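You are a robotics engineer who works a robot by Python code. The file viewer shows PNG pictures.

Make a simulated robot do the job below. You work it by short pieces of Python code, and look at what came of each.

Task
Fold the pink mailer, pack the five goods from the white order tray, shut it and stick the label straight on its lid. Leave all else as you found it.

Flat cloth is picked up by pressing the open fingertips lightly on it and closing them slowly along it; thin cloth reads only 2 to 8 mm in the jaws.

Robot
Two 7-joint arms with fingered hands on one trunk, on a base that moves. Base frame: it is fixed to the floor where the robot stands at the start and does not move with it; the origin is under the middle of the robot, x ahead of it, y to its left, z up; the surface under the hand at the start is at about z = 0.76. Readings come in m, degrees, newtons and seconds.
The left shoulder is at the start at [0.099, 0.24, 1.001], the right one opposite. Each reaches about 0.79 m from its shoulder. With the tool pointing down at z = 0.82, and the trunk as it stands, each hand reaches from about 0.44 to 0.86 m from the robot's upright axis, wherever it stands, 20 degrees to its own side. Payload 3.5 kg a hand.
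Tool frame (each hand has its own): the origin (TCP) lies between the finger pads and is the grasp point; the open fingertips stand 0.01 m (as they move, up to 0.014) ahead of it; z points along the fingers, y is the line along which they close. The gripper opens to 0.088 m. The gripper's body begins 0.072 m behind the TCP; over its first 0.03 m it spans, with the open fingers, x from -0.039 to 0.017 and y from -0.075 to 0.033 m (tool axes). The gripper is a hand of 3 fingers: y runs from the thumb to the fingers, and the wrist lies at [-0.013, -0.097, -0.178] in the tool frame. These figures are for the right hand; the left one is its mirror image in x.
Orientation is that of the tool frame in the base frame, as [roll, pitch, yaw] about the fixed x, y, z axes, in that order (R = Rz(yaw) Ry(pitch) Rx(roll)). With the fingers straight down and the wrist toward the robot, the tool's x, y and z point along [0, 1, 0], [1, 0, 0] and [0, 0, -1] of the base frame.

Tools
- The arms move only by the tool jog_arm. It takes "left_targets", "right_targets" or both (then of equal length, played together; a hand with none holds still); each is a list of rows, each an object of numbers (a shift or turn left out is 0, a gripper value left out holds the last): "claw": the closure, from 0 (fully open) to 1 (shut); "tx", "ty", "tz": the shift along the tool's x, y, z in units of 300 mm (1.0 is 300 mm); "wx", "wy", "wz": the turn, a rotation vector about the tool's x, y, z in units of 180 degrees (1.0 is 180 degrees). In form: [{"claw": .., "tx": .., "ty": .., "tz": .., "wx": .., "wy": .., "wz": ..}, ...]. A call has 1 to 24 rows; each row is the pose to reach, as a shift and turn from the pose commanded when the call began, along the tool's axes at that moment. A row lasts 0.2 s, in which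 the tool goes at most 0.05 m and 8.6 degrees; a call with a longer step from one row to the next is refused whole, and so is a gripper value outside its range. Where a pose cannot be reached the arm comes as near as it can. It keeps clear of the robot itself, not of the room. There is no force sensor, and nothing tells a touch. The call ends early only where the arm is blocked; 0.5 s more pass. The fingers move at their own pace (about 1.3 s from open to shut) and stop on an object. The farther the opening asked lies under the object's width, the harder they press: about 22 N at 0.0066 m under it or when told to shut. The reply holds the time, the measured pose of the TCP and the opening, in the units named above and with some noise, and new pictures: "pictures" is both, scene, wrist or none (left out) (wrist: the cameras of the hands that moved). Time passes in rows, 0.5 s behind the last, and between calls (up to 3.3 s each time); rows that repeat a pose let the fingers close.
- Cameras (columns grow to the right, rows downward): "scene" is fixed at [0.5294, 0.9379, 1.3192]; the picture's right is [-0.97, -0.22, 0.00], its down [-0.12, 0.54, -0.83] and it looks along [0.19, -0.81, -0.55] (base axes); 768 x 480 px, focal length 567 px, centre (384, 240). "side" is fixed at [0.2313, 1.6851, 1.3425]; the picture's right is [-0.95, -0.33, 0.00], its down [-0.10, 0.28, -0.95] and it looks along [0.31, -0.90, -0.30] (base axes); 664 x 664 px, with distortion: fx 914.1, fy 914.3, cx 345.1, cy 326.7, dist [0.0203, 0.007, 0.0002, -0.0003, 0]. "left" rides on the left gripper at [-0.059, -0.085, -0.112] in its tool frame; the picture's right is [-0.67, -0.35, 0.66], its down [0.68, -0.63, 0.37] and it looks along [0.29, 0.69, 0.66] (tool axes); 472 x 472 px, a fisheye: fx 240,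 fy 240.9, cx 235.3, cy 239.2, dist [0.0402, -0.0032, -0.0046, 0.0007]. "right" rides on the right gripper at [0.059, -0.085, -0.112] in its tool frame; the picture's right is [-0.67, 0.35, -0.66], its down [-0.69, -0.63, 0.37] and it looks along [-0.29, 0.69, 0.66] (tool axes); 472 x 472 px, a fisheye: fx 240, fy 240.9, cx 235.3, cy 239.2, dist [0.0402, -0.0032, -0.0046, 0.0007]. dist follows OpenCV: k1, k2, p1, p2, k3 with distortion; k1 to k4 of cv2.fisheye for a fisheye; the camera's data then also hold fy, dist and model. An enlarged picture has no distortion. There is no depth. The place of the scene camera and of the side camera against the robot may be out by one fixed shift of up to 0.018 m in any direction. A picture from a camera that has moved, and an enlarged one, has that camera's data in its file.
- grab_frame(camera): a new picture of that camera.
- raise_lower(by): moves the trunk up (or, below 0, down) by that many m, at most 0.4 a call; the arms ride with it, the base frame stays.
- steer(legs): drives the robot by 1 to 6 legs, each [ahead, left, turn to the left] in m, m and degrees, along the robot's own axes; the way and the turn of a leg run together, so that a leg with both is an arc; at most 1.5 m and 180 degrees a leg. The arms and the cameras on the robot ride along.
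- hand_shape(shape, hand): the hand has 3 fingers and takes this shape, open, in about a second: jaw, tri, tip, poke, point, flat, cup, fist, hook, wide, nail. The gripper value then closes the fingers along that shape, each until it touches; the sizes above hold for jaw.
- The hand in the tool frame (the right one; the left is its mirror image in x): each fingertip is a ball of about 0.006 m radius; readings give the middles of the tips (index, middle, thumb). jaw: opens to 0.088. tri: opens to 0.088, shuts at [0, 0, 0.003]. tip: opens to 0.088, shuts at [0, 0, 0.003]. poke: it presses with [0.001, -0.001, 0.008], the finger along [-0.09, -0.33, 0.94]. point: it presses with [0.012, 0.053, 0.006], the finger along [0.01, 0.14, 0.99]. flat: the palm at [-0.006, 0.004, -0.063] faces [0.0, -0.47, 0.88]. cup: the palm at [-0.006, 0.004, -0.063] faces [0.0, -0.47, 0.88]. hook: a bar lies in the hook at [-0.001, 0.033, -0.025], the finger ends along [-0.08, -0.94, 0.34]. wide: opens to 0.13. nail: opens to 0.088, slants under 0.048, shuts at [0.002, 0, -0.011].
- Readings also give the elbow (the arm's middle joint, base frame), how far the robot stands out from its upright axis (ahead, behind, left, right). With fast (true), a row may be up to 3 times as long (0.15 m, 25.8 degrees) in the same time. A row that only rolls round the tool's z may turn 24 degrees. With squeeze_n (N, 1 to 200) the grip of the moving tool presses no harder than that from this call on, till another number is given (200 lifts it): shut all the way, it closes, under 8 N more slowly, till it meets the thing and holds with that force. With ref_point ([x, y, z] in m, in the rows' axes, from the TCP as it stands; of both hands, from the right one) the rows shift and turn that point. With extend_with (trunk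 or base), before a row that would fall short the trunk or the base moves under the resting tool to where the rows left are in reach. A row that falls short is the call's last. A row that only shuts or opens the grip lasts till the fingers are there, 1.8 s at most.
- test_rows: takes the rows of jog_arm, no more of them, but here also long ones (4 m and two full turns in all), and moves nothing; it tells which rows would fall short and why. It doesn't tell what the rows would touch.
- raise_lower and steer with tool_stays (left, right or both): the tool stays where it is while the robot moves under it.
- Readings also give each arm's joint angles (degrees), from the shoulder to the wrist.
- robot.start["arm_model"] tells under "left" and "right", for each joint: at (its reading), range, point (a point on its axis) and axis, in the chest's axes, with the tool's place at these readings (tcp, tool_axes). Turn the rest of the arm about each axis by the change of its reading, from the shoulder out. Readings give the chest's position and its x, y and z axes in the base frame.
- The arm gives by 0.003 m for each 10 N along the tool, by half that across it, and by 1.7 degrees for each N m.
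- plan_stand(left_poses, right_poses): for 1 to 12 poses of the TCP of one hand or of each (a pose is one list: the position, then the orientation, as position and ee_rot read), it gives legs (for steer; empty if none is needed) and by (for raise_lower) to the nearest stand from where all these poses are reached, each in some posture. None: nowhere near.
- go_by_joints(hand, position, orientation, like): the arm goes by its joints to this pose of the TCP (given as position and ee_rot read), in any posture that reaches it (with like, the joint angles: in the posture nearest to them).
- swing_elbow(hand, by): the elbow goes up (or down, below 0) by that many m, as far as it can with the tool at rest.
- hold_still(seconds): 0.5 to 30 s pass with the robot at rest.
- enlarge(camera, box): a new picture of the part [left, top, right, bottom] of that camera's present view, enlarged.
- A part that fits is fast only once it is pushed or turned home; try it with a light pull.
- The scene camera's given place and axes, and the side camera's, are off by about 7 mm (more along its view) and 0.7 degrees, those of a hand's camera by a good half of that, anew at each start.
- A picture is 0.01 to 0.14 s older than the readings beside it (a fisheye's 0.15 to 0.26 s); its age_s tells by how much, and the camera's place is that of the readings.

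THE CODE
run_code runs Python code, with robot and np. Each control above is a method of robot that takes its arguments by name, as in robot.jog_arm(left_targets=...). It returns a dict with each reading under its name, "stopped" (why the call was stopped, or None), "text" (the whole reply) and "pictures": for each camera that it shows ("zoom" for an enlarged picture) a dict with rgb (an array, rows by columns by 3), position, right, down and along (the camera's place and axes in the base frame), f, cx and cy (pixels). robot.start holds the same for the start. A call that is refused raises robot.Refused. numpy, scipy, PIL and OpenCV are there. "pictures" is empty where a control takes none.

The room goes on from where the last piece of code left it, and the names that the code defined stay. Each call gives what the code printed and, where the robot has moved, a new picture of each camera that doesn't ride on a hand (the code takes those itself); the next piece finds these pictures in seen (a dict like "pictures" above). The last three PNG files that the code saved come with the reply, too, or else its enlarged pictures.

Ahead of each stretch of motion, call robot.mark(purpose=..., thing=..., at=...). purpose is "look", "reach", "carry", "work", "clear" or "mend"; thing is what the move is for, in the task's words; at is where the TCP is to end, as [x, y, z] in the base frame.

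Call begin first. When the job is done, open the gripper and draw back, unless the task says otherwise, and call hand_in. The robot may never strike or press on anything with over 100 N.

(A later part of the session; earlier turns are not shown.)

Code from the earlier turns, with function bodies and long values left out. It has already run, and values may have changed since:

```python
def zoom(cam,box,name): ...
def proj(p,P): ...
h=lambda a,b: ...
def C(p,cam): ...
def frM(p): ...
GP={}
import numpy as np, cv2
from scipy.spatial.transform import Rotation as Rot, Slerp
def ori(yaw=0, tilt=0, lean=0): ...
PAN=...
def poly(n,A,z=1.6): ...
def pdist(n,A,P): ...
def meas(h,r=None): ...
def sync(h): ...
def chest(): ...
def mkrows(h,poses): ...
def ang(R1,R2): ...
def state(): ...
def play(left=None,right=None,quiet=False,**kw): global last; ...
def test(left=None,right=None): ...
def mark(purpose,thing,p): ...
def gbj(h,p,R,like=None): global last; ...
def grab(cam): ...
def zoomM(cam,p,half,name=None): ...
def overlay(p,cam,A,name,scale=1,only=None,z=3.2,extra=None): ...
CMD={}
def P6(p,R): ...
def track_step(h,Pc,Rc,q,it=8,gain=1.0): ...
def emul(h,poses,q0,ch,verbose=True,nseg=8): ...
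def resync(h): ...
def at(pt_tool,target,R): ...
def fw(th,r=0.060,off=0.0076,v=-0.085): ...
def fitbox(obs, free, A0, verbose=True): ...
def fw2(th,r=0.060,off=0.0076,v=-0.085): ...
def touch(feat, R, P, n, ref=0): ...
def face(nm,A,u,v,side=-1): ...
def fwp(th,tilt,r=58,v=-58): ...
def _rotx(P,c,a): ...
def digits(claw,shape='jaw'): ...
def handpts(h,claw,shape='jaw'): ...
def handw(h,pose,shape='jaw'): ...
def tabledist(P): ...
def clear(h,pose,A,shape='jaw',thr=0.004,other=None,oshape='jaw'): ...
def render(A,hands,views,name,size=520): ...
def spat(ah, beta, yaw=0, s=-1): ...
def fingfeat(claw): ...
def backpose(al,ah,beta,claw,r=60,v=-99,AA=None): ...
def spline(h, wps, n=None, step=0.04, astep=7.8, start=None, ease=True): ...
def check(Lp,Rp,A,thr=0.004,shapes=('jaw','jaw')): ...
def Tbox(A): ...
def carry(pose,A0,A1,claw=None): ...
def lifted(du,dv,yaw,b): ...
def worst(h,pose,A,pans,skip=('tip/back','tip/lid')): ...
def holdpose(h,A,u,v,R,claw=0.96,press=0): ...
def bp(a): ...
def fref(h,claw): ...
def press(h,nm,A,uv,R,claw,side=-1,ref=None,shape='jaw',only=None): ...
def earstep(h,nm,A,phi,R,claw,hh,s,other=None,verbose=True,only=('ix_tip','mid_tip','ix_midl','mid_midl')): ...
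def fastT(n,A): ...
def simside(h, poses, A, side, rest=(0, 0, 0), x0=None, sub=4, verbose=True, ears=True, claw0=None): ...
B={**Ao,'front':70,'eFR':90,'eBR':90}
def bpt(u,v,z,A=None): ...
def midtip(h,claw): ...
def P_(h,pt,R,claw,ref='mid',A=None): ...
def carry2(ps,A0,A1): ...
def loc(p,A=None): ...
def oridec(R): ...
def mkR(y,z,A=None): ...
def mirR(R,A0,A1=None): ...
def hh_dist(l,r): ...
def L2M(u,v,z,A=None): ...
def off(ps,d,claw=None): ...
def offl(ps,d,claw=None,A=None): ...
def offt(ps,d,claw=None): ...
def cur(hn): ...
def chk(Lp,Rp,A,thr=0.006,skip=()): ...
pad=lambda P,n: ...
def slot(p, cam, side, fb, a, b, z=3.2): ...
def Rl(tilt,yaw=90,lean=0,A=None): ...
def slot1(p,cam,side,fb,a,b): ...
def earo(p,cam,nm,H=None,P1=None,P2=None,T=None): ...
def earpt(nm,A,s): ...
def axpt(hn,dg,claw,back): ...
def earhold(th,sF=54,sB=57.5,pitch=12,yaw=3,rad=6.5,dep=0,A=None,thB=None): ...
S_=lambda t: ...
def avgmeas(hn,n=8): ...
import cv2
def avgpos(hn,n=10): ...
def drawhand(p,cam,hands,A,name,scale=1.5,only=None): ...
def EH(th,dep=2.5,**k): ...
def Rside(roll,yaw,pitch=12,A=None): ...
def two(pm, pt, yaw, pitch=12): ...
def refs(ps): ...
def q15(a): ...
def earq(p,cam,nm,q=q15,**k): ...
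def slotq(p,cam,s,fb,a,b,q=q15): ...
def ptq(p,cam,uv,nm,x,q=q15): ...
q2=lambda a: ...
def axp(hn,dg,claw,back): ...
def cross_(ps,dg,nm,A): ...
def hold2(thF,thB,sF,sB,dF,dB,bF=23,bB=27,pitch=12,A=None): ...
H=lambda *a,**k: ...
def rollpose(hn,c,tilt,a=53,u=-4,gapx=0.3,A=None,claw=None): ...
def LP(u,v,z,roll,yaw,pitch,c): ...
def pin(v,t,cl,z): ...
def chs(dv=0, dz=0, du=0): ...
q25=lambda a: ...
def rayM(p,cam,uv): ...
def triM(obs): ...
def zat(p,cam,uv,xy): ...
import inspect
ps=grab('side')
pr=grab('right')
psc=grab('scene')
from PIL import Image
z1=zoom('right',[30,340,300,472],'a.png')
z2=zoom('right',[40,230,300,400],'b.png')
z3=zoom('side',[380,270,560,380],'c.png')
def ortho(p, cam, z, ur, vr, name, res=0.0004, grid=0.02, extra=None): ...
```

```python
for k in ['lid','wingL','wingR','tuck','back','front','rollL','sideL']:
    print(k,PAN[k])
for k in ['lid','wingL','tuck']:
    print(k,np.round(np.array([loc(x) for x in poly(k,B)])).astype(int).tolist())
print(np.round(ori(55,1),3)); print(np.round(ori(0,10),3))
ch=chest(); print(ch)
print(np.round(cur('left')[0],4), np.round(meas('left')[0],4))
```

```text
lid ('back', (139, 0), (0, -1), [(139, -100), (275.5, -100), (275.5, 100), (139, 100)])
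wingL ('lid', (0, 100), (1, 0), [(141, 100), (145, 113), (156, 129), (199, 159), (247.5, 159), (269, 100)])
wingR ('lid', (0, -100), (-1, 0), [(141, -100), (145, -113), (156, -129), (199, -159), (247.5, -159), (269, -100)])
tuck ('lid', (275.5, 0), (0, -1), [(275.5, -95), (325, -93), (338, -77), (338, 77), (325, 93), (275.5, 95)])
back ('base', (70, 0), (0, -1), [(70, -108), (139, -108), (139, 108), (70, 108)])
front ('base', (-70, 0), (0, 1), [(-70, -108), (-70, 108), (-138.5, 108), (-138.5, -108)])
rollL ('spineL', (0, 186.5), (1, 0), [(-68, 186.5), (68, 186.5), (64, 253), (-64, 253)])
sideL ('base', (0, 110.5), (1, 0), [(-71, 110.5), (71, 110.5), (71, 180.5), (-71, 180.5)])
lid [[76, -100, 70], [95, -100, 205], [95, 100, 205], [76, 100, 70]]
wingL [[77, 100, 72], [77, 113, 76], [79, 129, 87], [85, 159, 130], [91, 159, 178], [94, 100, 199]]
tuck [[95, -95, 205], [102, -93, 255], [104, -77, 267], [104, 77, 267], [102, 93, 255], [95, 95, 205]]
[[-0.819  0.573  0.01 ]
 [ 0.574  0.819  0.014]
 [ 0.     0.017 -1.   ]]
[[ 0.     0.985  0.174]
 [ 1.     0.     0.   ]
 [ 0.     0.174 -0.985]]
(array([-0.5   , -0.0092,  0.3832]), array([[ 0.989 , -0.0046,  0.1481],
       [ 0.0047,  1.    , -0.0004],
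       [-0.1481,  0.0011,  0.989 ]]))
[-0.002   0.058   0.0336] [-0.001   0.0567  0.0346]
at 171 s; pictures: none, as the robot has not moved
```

```python
resync('right'); resync('left')
l0=cur('left')
Lwait=LP(140,190,175,0,0,12,0.35)
Lp=[off(l0,(0,0,0),0.85),off(l0,(0,0,12),0.72)]+spline('left',[off(l0,(0,2,62),0.7),(bpt(15,165,135),Slerp([0,1],Rot.from_matrix([l0[1],Lwait[1]]))(0.3).as_matrix(),0.6),(bpt(70,215,170),Slerp([0,1],Rot.from_matrix([l0[1],Lwait[1]]))(0.7).as_matrix(),0.45),Lwait],start=off(l0,(0,0,12),0.72))
cb=np.array([0.0498,-0.3718,0.0142])
Rg=ori(55,1)
Rp=spline('right',[(cb+[0,0,0.04],Rg,0.15),(cb+[0,0,0.012],Rg,0.15)],step=0.03)+[(cb+[0,0,0.004],Rg,0.15),(cb,Rg,0.15),(cb,Rg,0.15),(cb,Rg,0.3),(cb,Rg,0.45),(cb,Rg,0.6),(cb,Rg,0.6)]
print(len(Lp),len(Rp))
chk(Lp,Rp,B,thr=0.012)
print(test(left=Lp))
qL=[99,37,-121,79,-28,32,92]
q,_=emul('left',Lp[::2]+[Lp[-1]],qL,ch)
```

```text
18 11
0 L [ -1 107  35] eFL:ix_tip 5 eBL:mid_tip 6 sideL:th_prox 2 spineL:th_prox 5 rollL:ix_tip 2 | R [  37 -325   91]  | 
1 L [ -1 107  47] eFL:ix_tip 11 eBL:mid_tip 12 sideL:th_prox 6 spineL:th_prox 8 rollL:ix_tip 8 | R [  47 -322   70]  | 
2 L [ -1 108  91]  | R [  50 -322   49]  | 
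3 L [  0 113 107]  | R [  50 -322   26]  | 
4 L [  2 125 117]  | R [  50 -322   18] table:mid_tip 10 | 
5 L [  7 141 124]  | R [  50 -322   14] table:mid_tip 6 | 
6 L [ 12 157 131]  | R [  50 -322   14] table:mid_tip 6 | 
7 L [ 17 168 137]  | R [  50 -322   14] table:ix_tip 6 | 
8 L [ 23 180 145]  | R [  50 -322   14] table:ix_tip 6 | 
9 L [ 32 191 152]  | R [  50 -322   14] table:th_tip 5 | 
10 L [ 41 201 159]  | R [  50 -322   14] table:th_tip 5 | 
11 L [ 52 209 164]  | R [  50 -322   14]  | 
12 L [ 63 214 169]  | R [  50 -322   14]  | 
13 L [ 75 215 171]  | R [  50 -322   14]  | 
14 L [ 89 213 172]  | R [  50 -322   14]  | 
15 L [105 208 174]  | R [  50 -322   14]  | 
16 L [122 200 175]  | R [  50 -322   14]  | 
17 L [140 190 175]  | R [  50 -322   14]  | 
every row is in reach
left fingertips at the last pose, as now bent (base frame): [[0.897, 0.397, 0.938], [0.898, 0.398, 0.925], [0.883, 0.404, 0.935]]
{'stopped': None, 'text': 'every row is in reach\nleft fingertips at the last pose, as now bent (base frame): [[0.897, 0.397, 0.938], [0.898, 0.398, 0.925], [0.883, 0.404, 0.935]]', 'every row is in reach': '', 'left fingertips at the last pose, as now bent (base frame)': [[0.897, 0.397, 0.938], [0.898, 0.398, 0.925], [0.883, 0.404, 0.935]], 'pictures': {}}
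     [-0.001  0.057  0.035] err 0.000 marg 29 [  89.   41. -104.   77.  -57.   40.  106.] elbow [-0.16  0.32  0.37]
     [-0.001  0.058  0.091] err 0.000 marg 44 [ 90.  46. -96.  83. -68.  47. 113.] elbow [-0.16  0.34  0.39]
     [0.002 0.075 0.117] err 0.000 marg 53 [ 85.  52. -87.  83. -65.  52. 115.] elbow [-0.18  0.37  0.38]
     [0.012 0.107 0.131] err 0.000 marg 57 [ 78.  56. -80.  80. -56.  55. 114.] elbow [-0.2   0.4   0.36]
     [0.023 0.13  0.145] err 0.000 marg 57 [ 74.  59. -77.  77. -46.  56. 115.] elbow [-0.21  0.42  0.35]
     [0.041 0.151 0.159] err 0.000 marg 55 [ 71.  60. -75.  72. -35.  56. 117.] elbow [-0.22  0.43  0.34]
     [0.063 0.164 0.169] err 0.000 marg 52 [ 70.  60. -76.  69. -23.  54. 120.] elbow [-0.22  0.43  0.34]
     [0.089 0.163 0.172] err 0.000 marg 48 [ 70.  59. -79.  66.  -8.  48. 124.] elbow [-0.22  0.42  0.33]
     [0.122 0.15  0.175] err 0.000 marg 45 [ 72.  55. -84.  64.  10.  41. 127.] elbow [-0.21  0.41  0.33]
     [0.14  0.14  0.175] err 0.000 marg 46 [ 73.  53. -87.  63.  23.  37. 126.] elbow [-0.2   0.39  0.33]
at 171 s; pictures: scene, side
```

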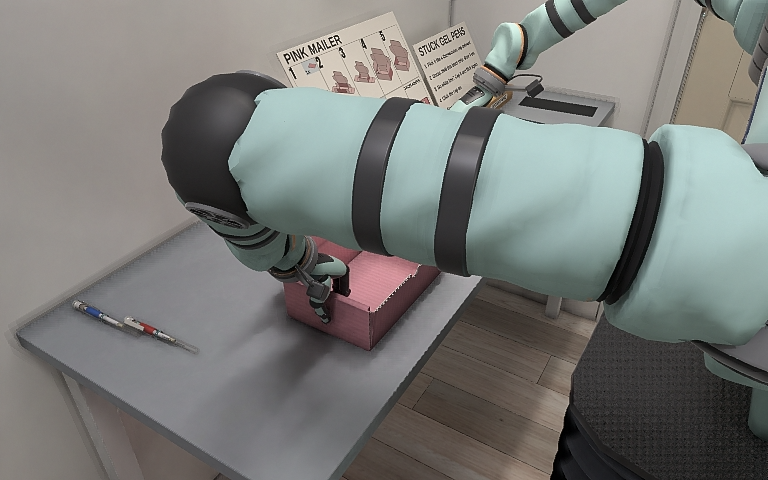

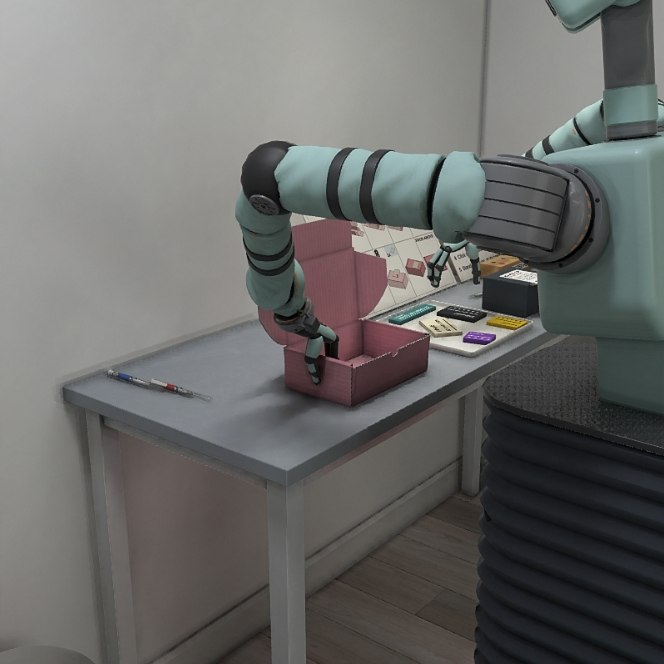

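```python
mark('reach','goods (beige envelopes); left hand lets go of the mailer',cb)
r=play(left=Lp[:4],right=Rp[:4])
pl=grab('left'); pr=grab('right')
Image.fromarray(pl['rgb']).resize((944,944)).save('a.png')
drawhand(pr,'right',[],B,'b.png',scale=2)
def tipsq(ps,hn='right',shape='jaw'):
    D=digits(ps[2],shape); out=[]
    for k in D:
        c=ps[0]+ps[1]@(np.array(D[k][3])/1000*([-1,1,1] if hn=='left' else 1)); t=np.linspace(0,2*np.pi,16)
        out.append(np.stack([c[0]+0.006*np.cos(t),c[1]+0.006*np.sin(t)],1))
    return out
o=ortho(pr,'right',0.0135,(-0.09,0.18),(-0.54,-0.27),'c.png',res=0.0003,extra=list(GP.values())+tipsq((cb,Rg,0.15)))
```

```text
left p [ -0.3  62.8 105. ] dev [ 0.  -0.4 -2.1] rot dev 0.1 w 0.0288 q [106.3, 44.3, -120.3, 84.5, -26.1, 36.7, 94.9] elb [-0.16  0.31  0.46] 
    tips [[-4.3, 42.6, 102.7], [9.6, 43.5, 101.7], [-2.1, 83.5, 103.2]]
right p [  49.9 -372.    25.7] dev [ 0.1 -0.2 -0.5] rot dev 0.2 w 0.0748 q [82.9, 66.3, -116.0, 65.7, -16.3, 40.2, 76.4] elb [-0.23 -0.45  0.39] 
    tips [[71.2, -334.0, 23.4], [82.5, -341.7, 22.3], [24.7, -407.9, 22.7]]
at 173 s; pictures: scene, side, a.png, b.png, c.png
```

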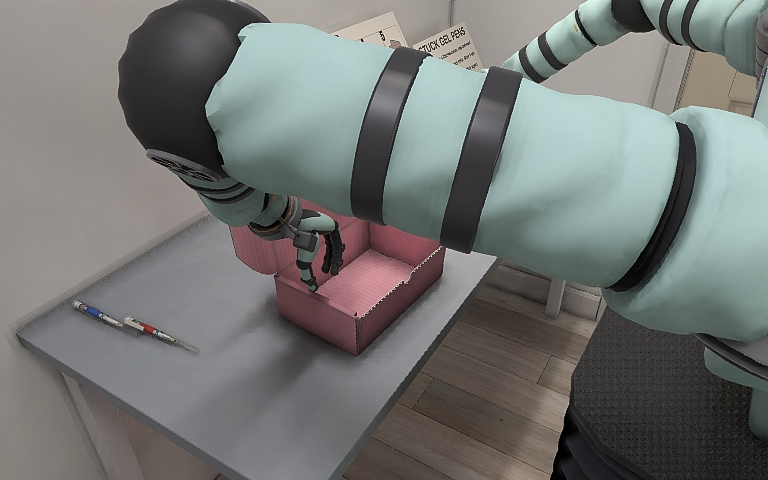

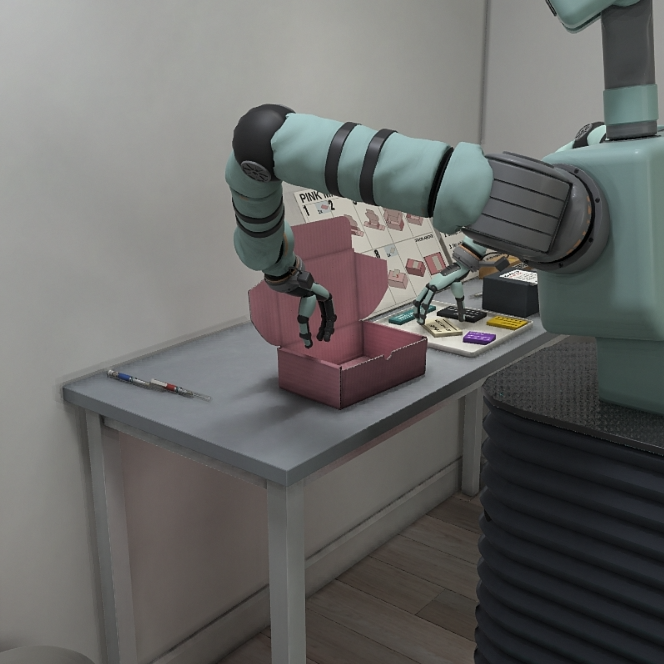

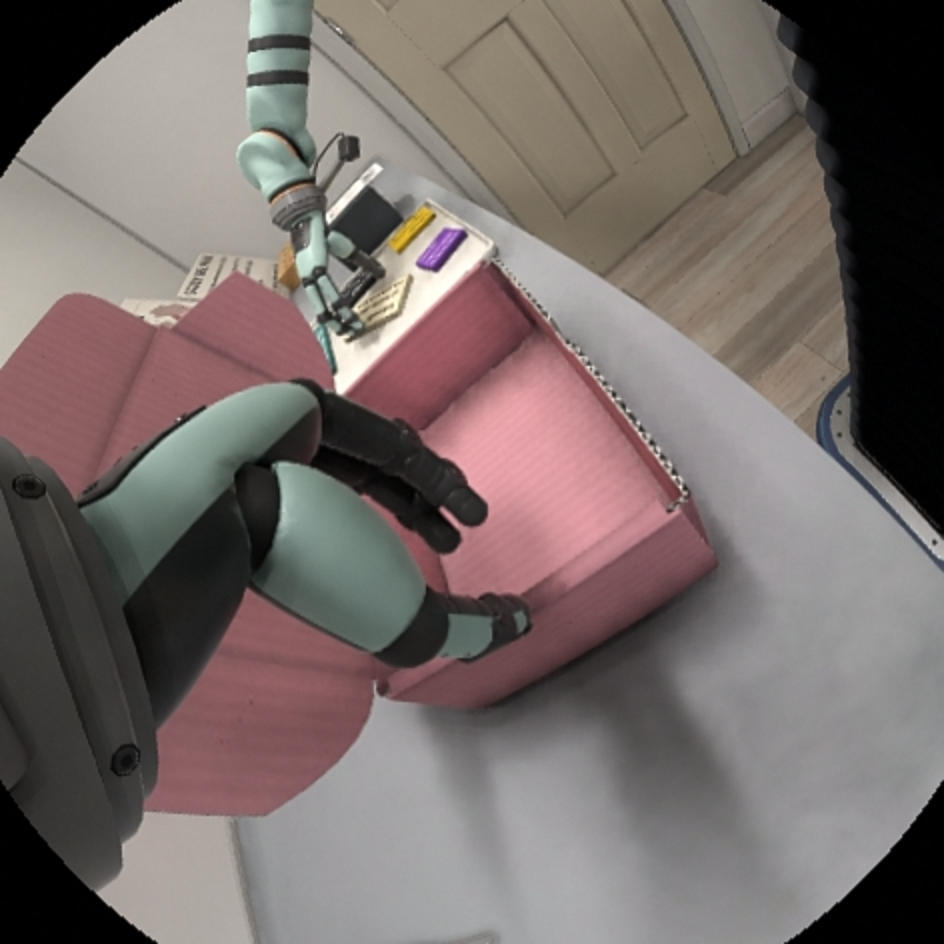

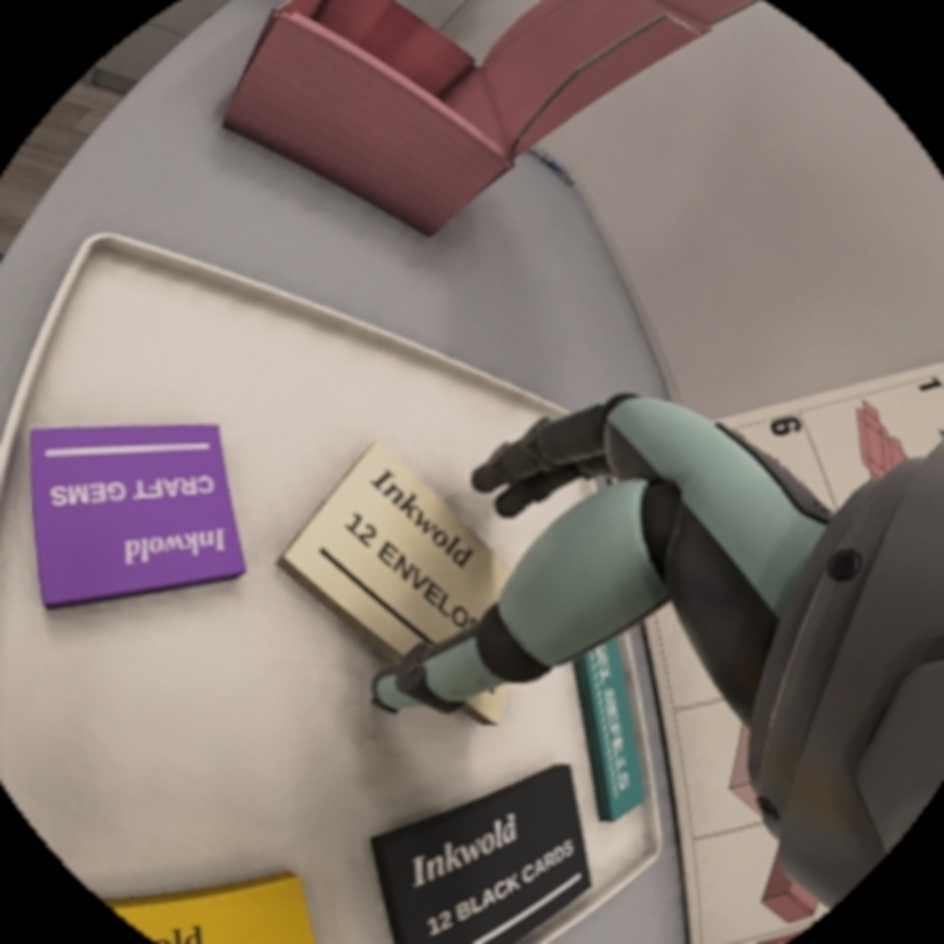

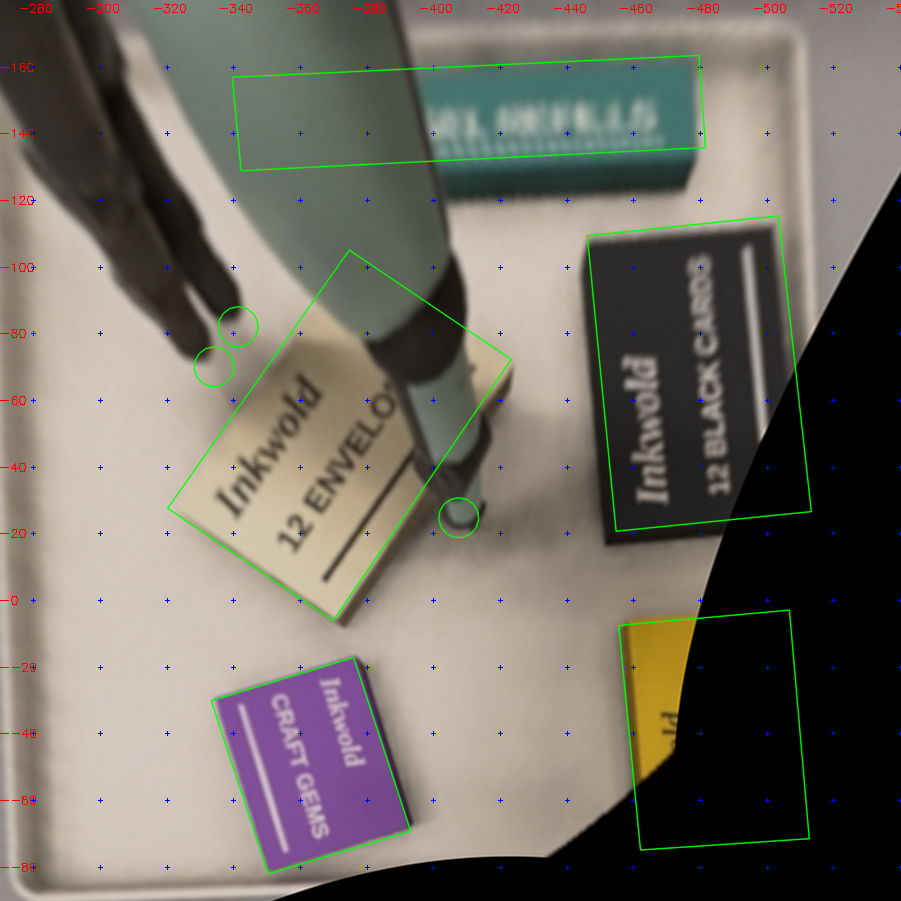

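```python
cb=np.array([0.0492,-0.3718,0.0138])
Rp2=[(cb+[0,0,0.004],Rg,0.15),(cb,Rg,0.17),(cb,Rg,0.3),(cb,Rg,0.45),(cb,Rg,0.6),(cb,Rg,0.6),(cb,Rg,0.6)]
Lp2=Lp[4:]
n=len(Lp2); 
Rp2=Rp2+[(cb,Rg,0.6)]+[(cb+[0,0,dz],Rg,0.6) for dz in (0.004,0.012,0.025,0.04,0.055,0.065)]
print(len(Rp2),n)
r=play(left=Lp2,right=Rp2,squeeze_n=12)
pl=grab('left'); pr=grab('right')
Image.fromarray(pl['rgb']).resize((944,944)).save('a.png')
Image.fromarray(pr['rgb']).resize((944,944)).save('b.png')
zs=zoom('side',[240,200,560,420],'c.png')
```

```text
14 14
left p [140.5 141.3 171.4] dev [ 0.5  1.3 -3.6] rot dev 0.4 w 0.0552 q [76.8, 53.7, -94.6, 64.0, 31.6, 39.6, 119.4] elb [-0.2   0.4   0.34] 
    tips [[174.5, 136.6, 176.8], [174.5, 140.8, 161.3], [104.8, 139.8, 171.0]]
right p [  48.5 -370.7   79.1] dev [-0.7  1.1  0.3] rot dev 0.2 w 0.0552 q [92.0, 71.7, -120.3, 73.3, -20.3, 40.5, 82.6] elb [-0.24 -0.46  0.42] 
    tips [[63.5, -341.0, 75.6], [75.3, -349.9, 76.4], [29.3, -398.6, 74.8]]
at 176 s; pictures: scene, side, a.png, b.png, c.png
```

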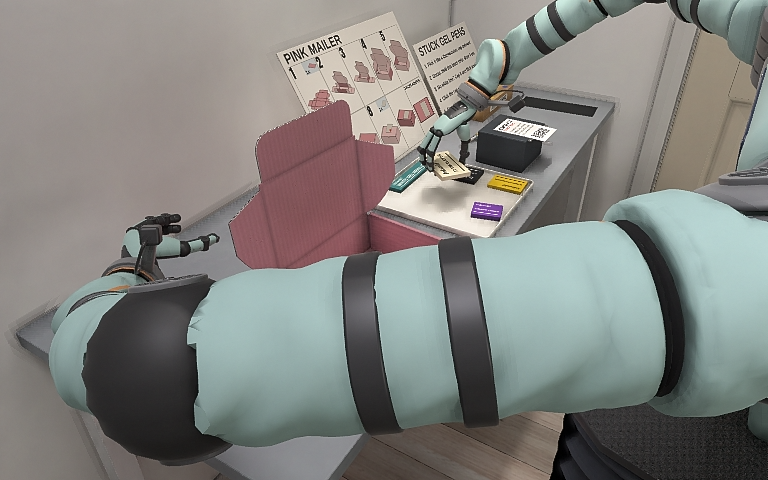

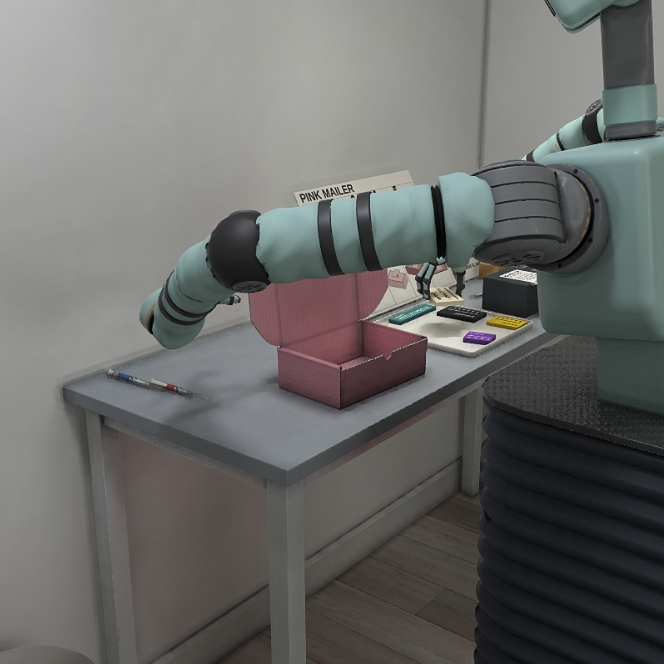

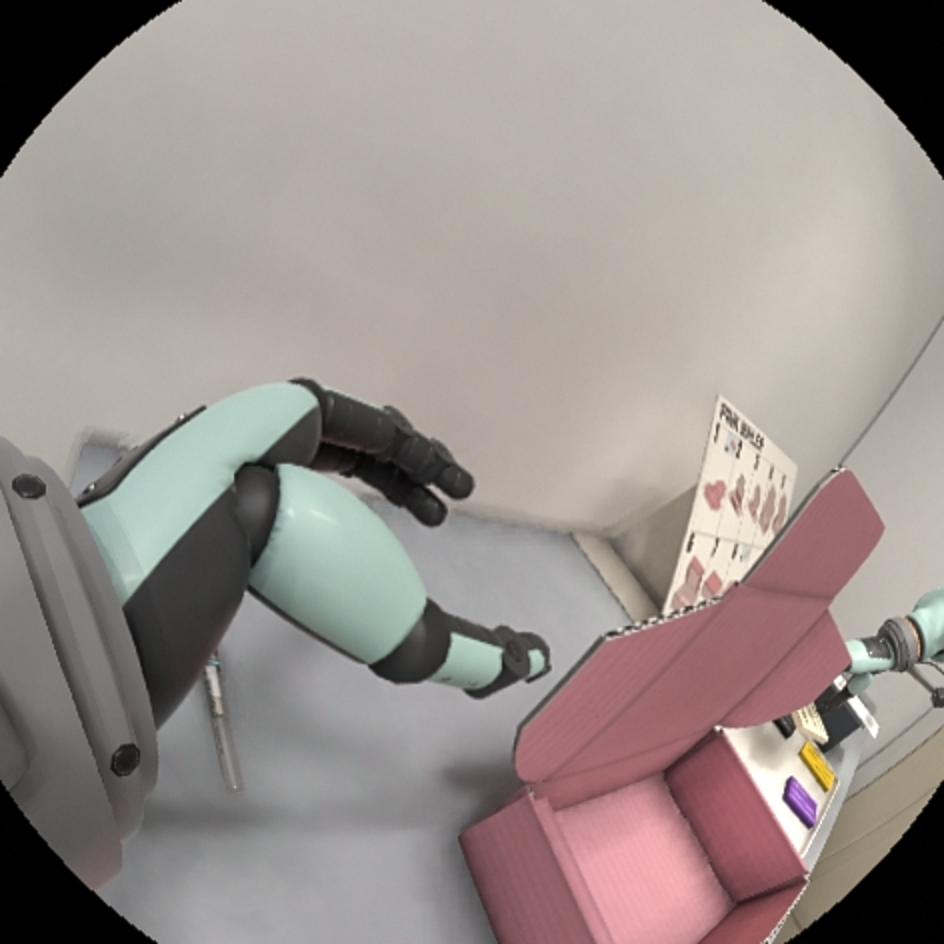

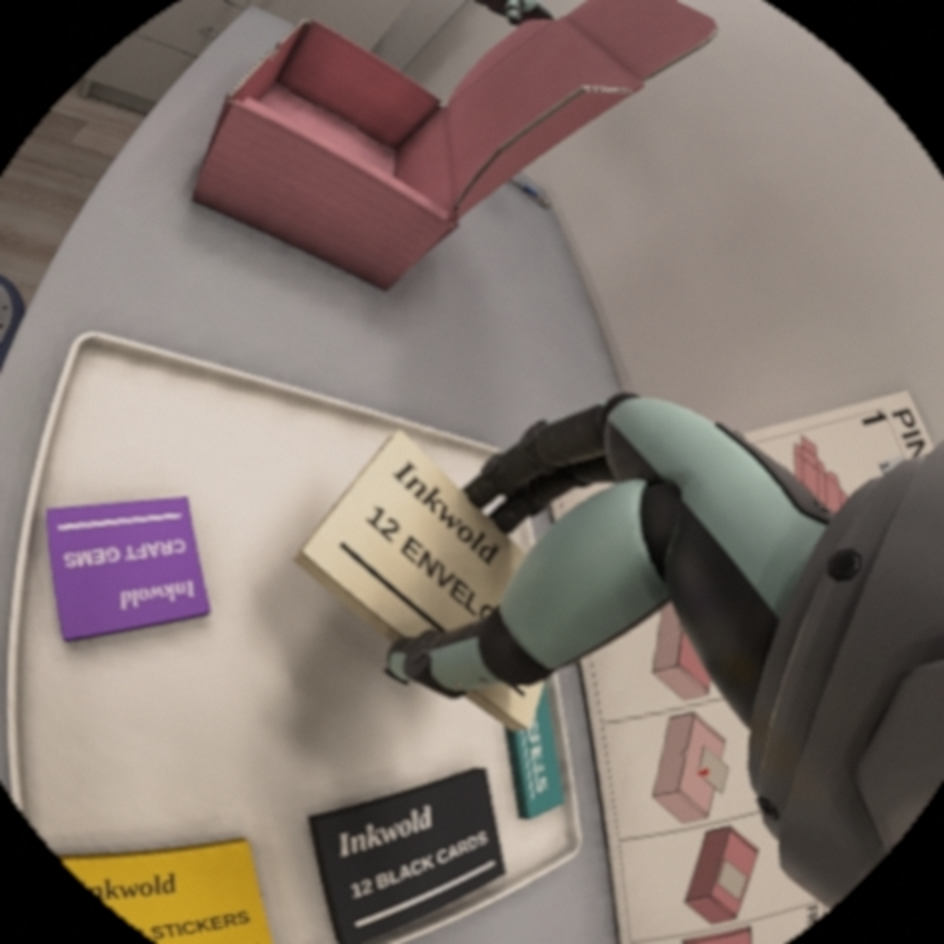

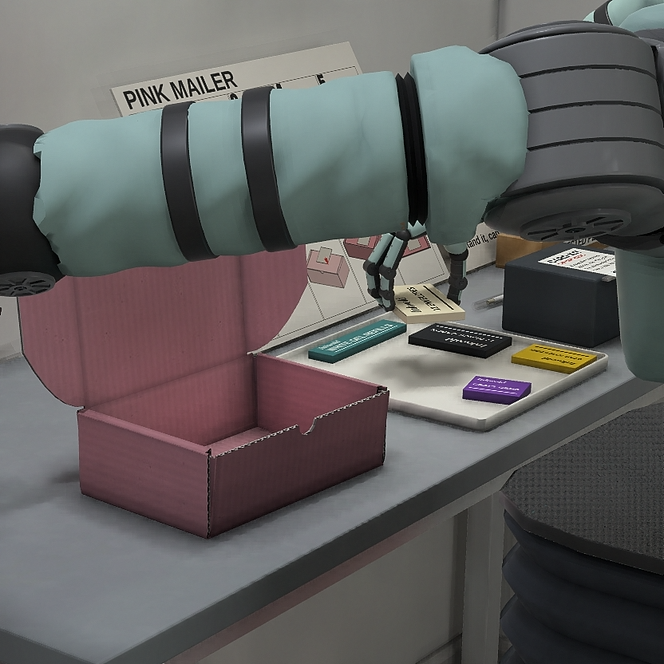

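```python
def bq(p,cam,uv,x): return [(p,cam,np.array(uv,float),'base',x)]
obs=bq(zs,'side',(80,492),(71,112,0))+bq(zs,'side',(208,538),(-71,112,0))+bq(zs,'side',(384,466),(-71,-112,0))+bq(pr,'right',h(193,198),(-71,-112,0))+bq(pr,'right',h(388,291),(71,-112,0))+bq(pl,'left',h(459,833),(71,112,0))
B1=fitbox(obs,['du','dv','yaw'],B)
B2=fitbox(obs[3:],['du','dv','yaw'],B)
overlay(pl,'left',B1,'a.png',scale=2); overlay(pr,'right',B1,'b.png',scale=2); overlay(zs,'side',B1,'c.png',scale=1.5)
```

```text
{'du': 8.8, 'dv': -45.4, 'yaw': -2.4, 'front': 85.3, 'eFL': 90, 'eFR': 90, 'back': 84.6, 'dz': 0, 'pitch': 0, 'lid': -2.5, 'eBL': 90, 'wingR': 33, 'wingL': 0, 'eBR': 90, 'sideR': 90, 'spineR': 90, 'rollR': 90, 'sideL': 90, 'spineL': 90, 'rollL': 90} [ 0.1  1.2 -1.9  1.3 -0.7 -1.8 -2.6  3.6 -2.2  2.7 -1.4  1.5]
{'du': 10.2, 'dv': -42.9, 'yaw': -3.0, 'front': 85.3, 'eFL': 90, 'eFR': 90, 'back': 84.6, 'dz': 0, 'pitch': 0, 'lid': -2.5, 'eBL': 90, 'wingR': 33, 'wingL': 0, 'eBR': 90, 'sideR': 90, 'spineR': 90, 'rollR': 90, 'sideL': 90, 'spineL': 90, 'rollL': 90} [-1.5  2.3 -1.9  1.9 -3.4 -0. ]
at 176 s; pictures: a.png, b.png, c.png
```

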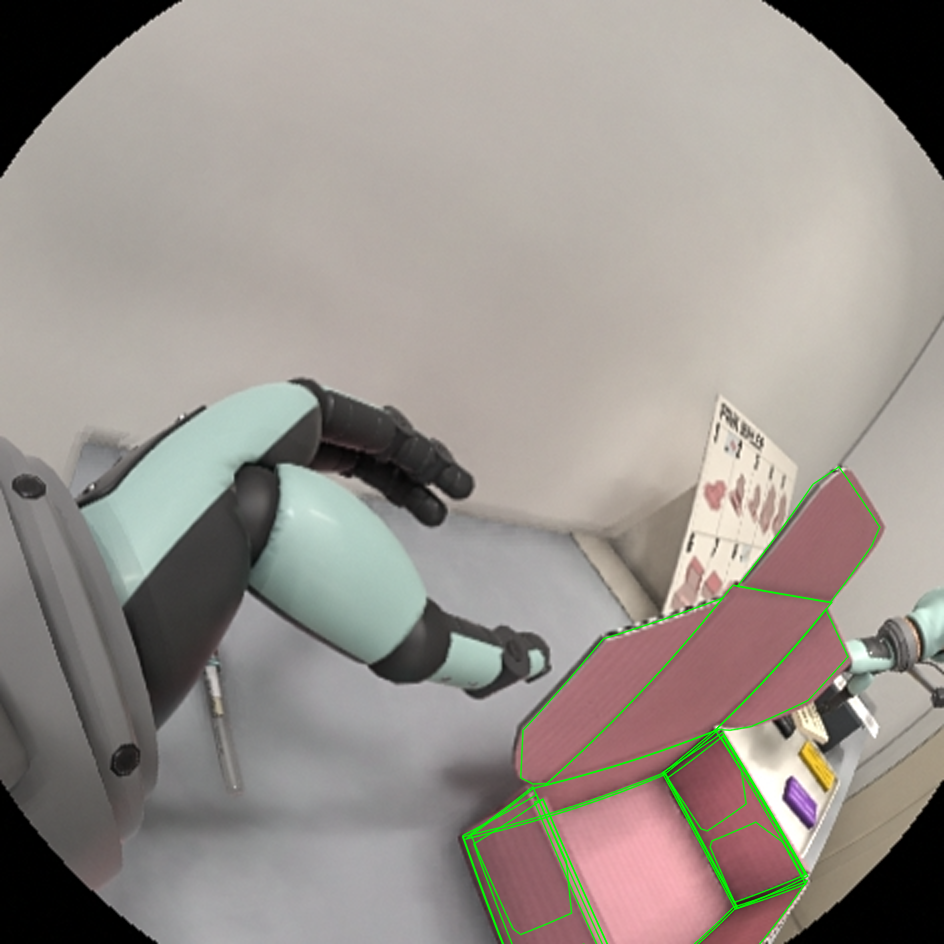

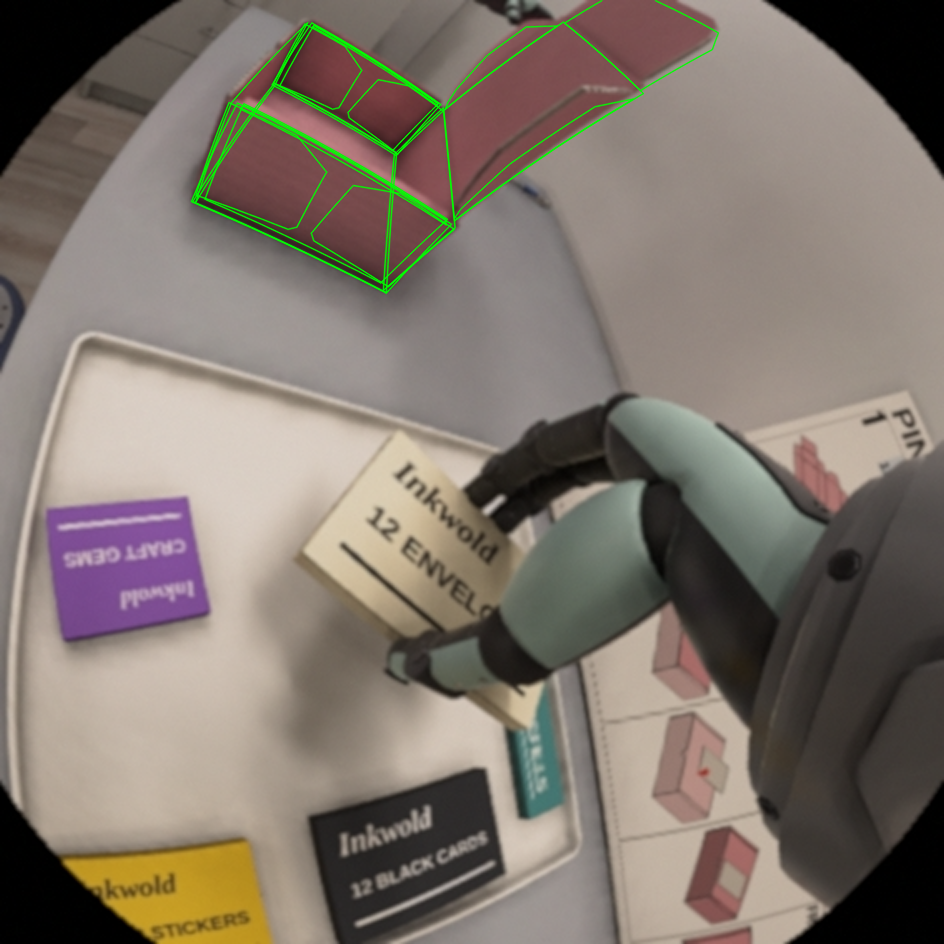

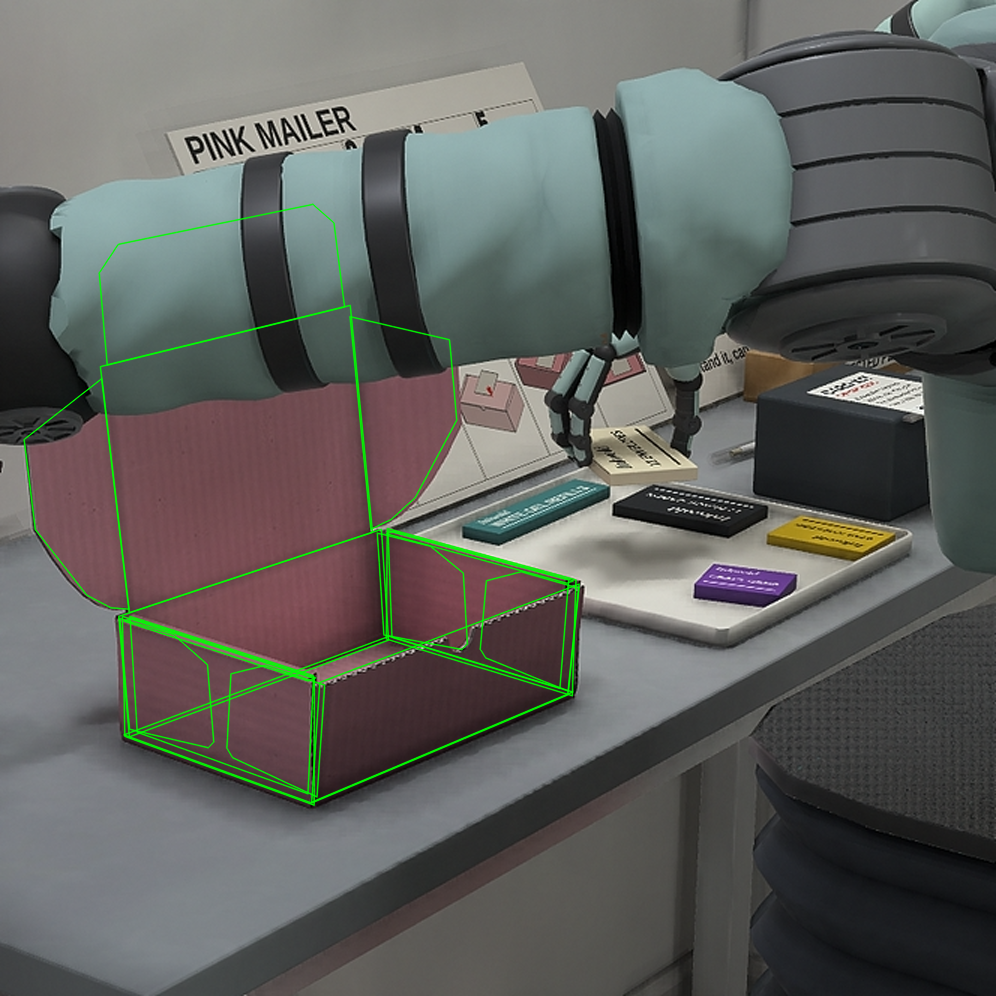

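```python
B=dict(B1); B['wingR']=39
def objclear(poses,sx,sy,zc=0.005,th=0.008,thr=0.012):
    g=np.array([[x,y,z] for x in np.linspace(-sx/2,sx/2,7) for y in np.linspace(-sy/2,sy/2,7) for z in (zc-th/2,zc+th/2)])
    for i,ps in enumerate(poses):
        P=ps[0]+g@ps[1].T; o={n:round(1000*pdist(n,B,P).min()) for n in PAN if n[0]!='e' and pdist(n,B,P).min()<thr}
        if o: print('  obj',i,o)
resync('right')
Rb=Rl(1)
c=0.6
Rp=spline('right',[(np.array([0.015,-0.29,0.108]),ori(68,1),c),(bpt(-15,-110,114),ori(82,1),c),(bpt(-5,5,110),Rb,c),(bpt(6,38,88),Rb,c),(bpt(8,39,45),Rb,c)],step=0.042)
Rp+=[(bpt(8,39,z),Rb,c) for z in (26,17,13)]
chk(None,Rp,B,thr=0.015); objclear(Rp,0.095,0.059)
print(clear('right',(bpt(8,39,13),Rb,0.22),B,thr=0.015))
test(right=Rp);
```

```text
0 L [123 191 175]  | R [  36 -291   95]  | 
1 L [123 191 175]  | R [  21 -257  106]  | 
2 L [123 191 175]  | R [   9 -221  110]  | 
3 L [123 191 175]  | R [  -2 -183  112]  | 
4 L [123 191 175]  | R [ -11 -144  114]  | 
5 L [123 191 175]  | R [ -15 -106  114]  | 
6 L [123 191 175]  | R [-14 -66 113]  | 
7 L [123 191 175]  | R [-10 -26 112]  | 
8 L [123 191 175]  | R [ -4  11 109]  | 
9 L [123 191 175]  | R [ 6 38 85]  | 
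10 L [123 191 175]  | R [ 8 39 45]  | 
11 L [123 191 175]  | R [ 8 39 26] base:ix_tip 14 | 
12 L [123 191 175]  | R [ 8 39 17] base:ix_tip 5 table:mid_tip 8 | 
13 L [123 191 175]  | R [ 8 39 13] base:ix_tip 1 table:mid_tip 4 | 
  obj 12 {'base': 4}
  obj 13 {'base': 0}
{'ix_midl/base': 14, 'ix_tip/base': 2, 'mid_midl/base': 13, 'mid_tip/base': 1, 'th_tip/base': 1, 'mid_prox/eBL': 12, 'mid_midl/eBL': 12, 'mid_prox/sideL': 15, 'ix_prox/rollL': 14, 'ix_midl/rollL': 13, 'mid_prox/rollL': 9, 'mid_midl/rollL': 9, 'mid_tip/rollL': 15, 'ix_tip/table': 5, 'mid_tip/table': 5, 'th_tip/table': 5}
every row is in reach
right fingertips at the last pose, as now bent (base frame): [[0.733, 0.341, 0.77], [0.746, 0.335, 0.771], [0.711, 0.277, 0.77]]
at 176 s; pictures: scene, side
```

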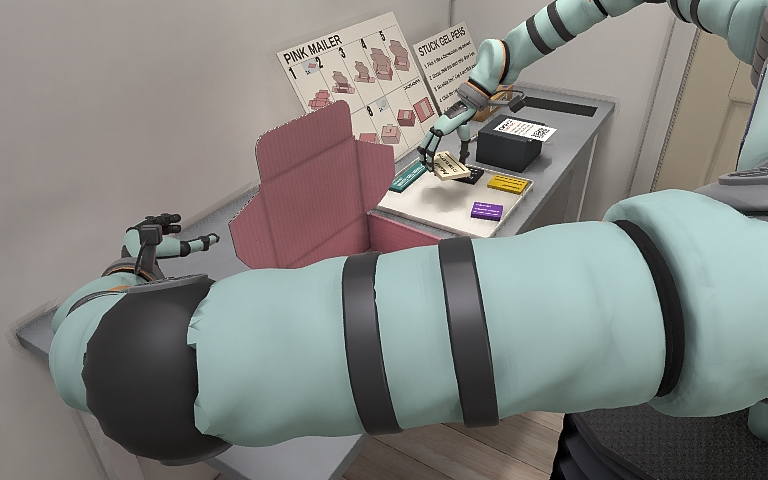

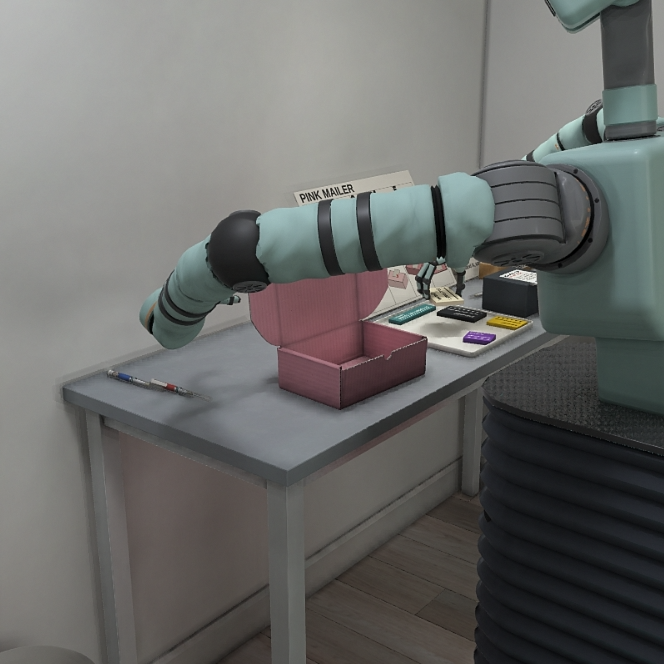

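```python
mark('carry','goods (beige envelopes)',Rp[-1][0])
r=play(right=Rp)
pl=grab('left'); pr=grab('right')
overlay(pl,'left',B,'a.png',scale=2); overlay(pr,'right',B,'b.png',scale=2,only=['base','front','back','rollL','rollR','lid','wingR'])
```

```text
left p [137.7 143.4 171.7] dev [-2.3  3.4 -3.3] rot dev 0.5 w 0.0552 q [76.8, 53.9, -94.5, 64.2, 31.6, 39.4, 119.2] elb [-0.2   0.39  0.34] 
    tips [[171.7, 138.6, 177.2], [171.7, 142.7, 161.6], [102.0, 142.0, 171.2]]
right p [18.8 -4.9 12.7] dev [ 0.4  1.8 -0.3] rot dev 0.2 w 0.0549 q [94.1, 27.1, -116.5, 65.7, -25.7, 31.8, 92.4] elb [-0.14 -0.26  0.37] 
    tips [[15.4, 28.2, 9.3], [30.7, 27.8, 10.5], [17.7, -38.7, 8.3]]
at 179 s; pictures: scene, side, a.png, b.png
```

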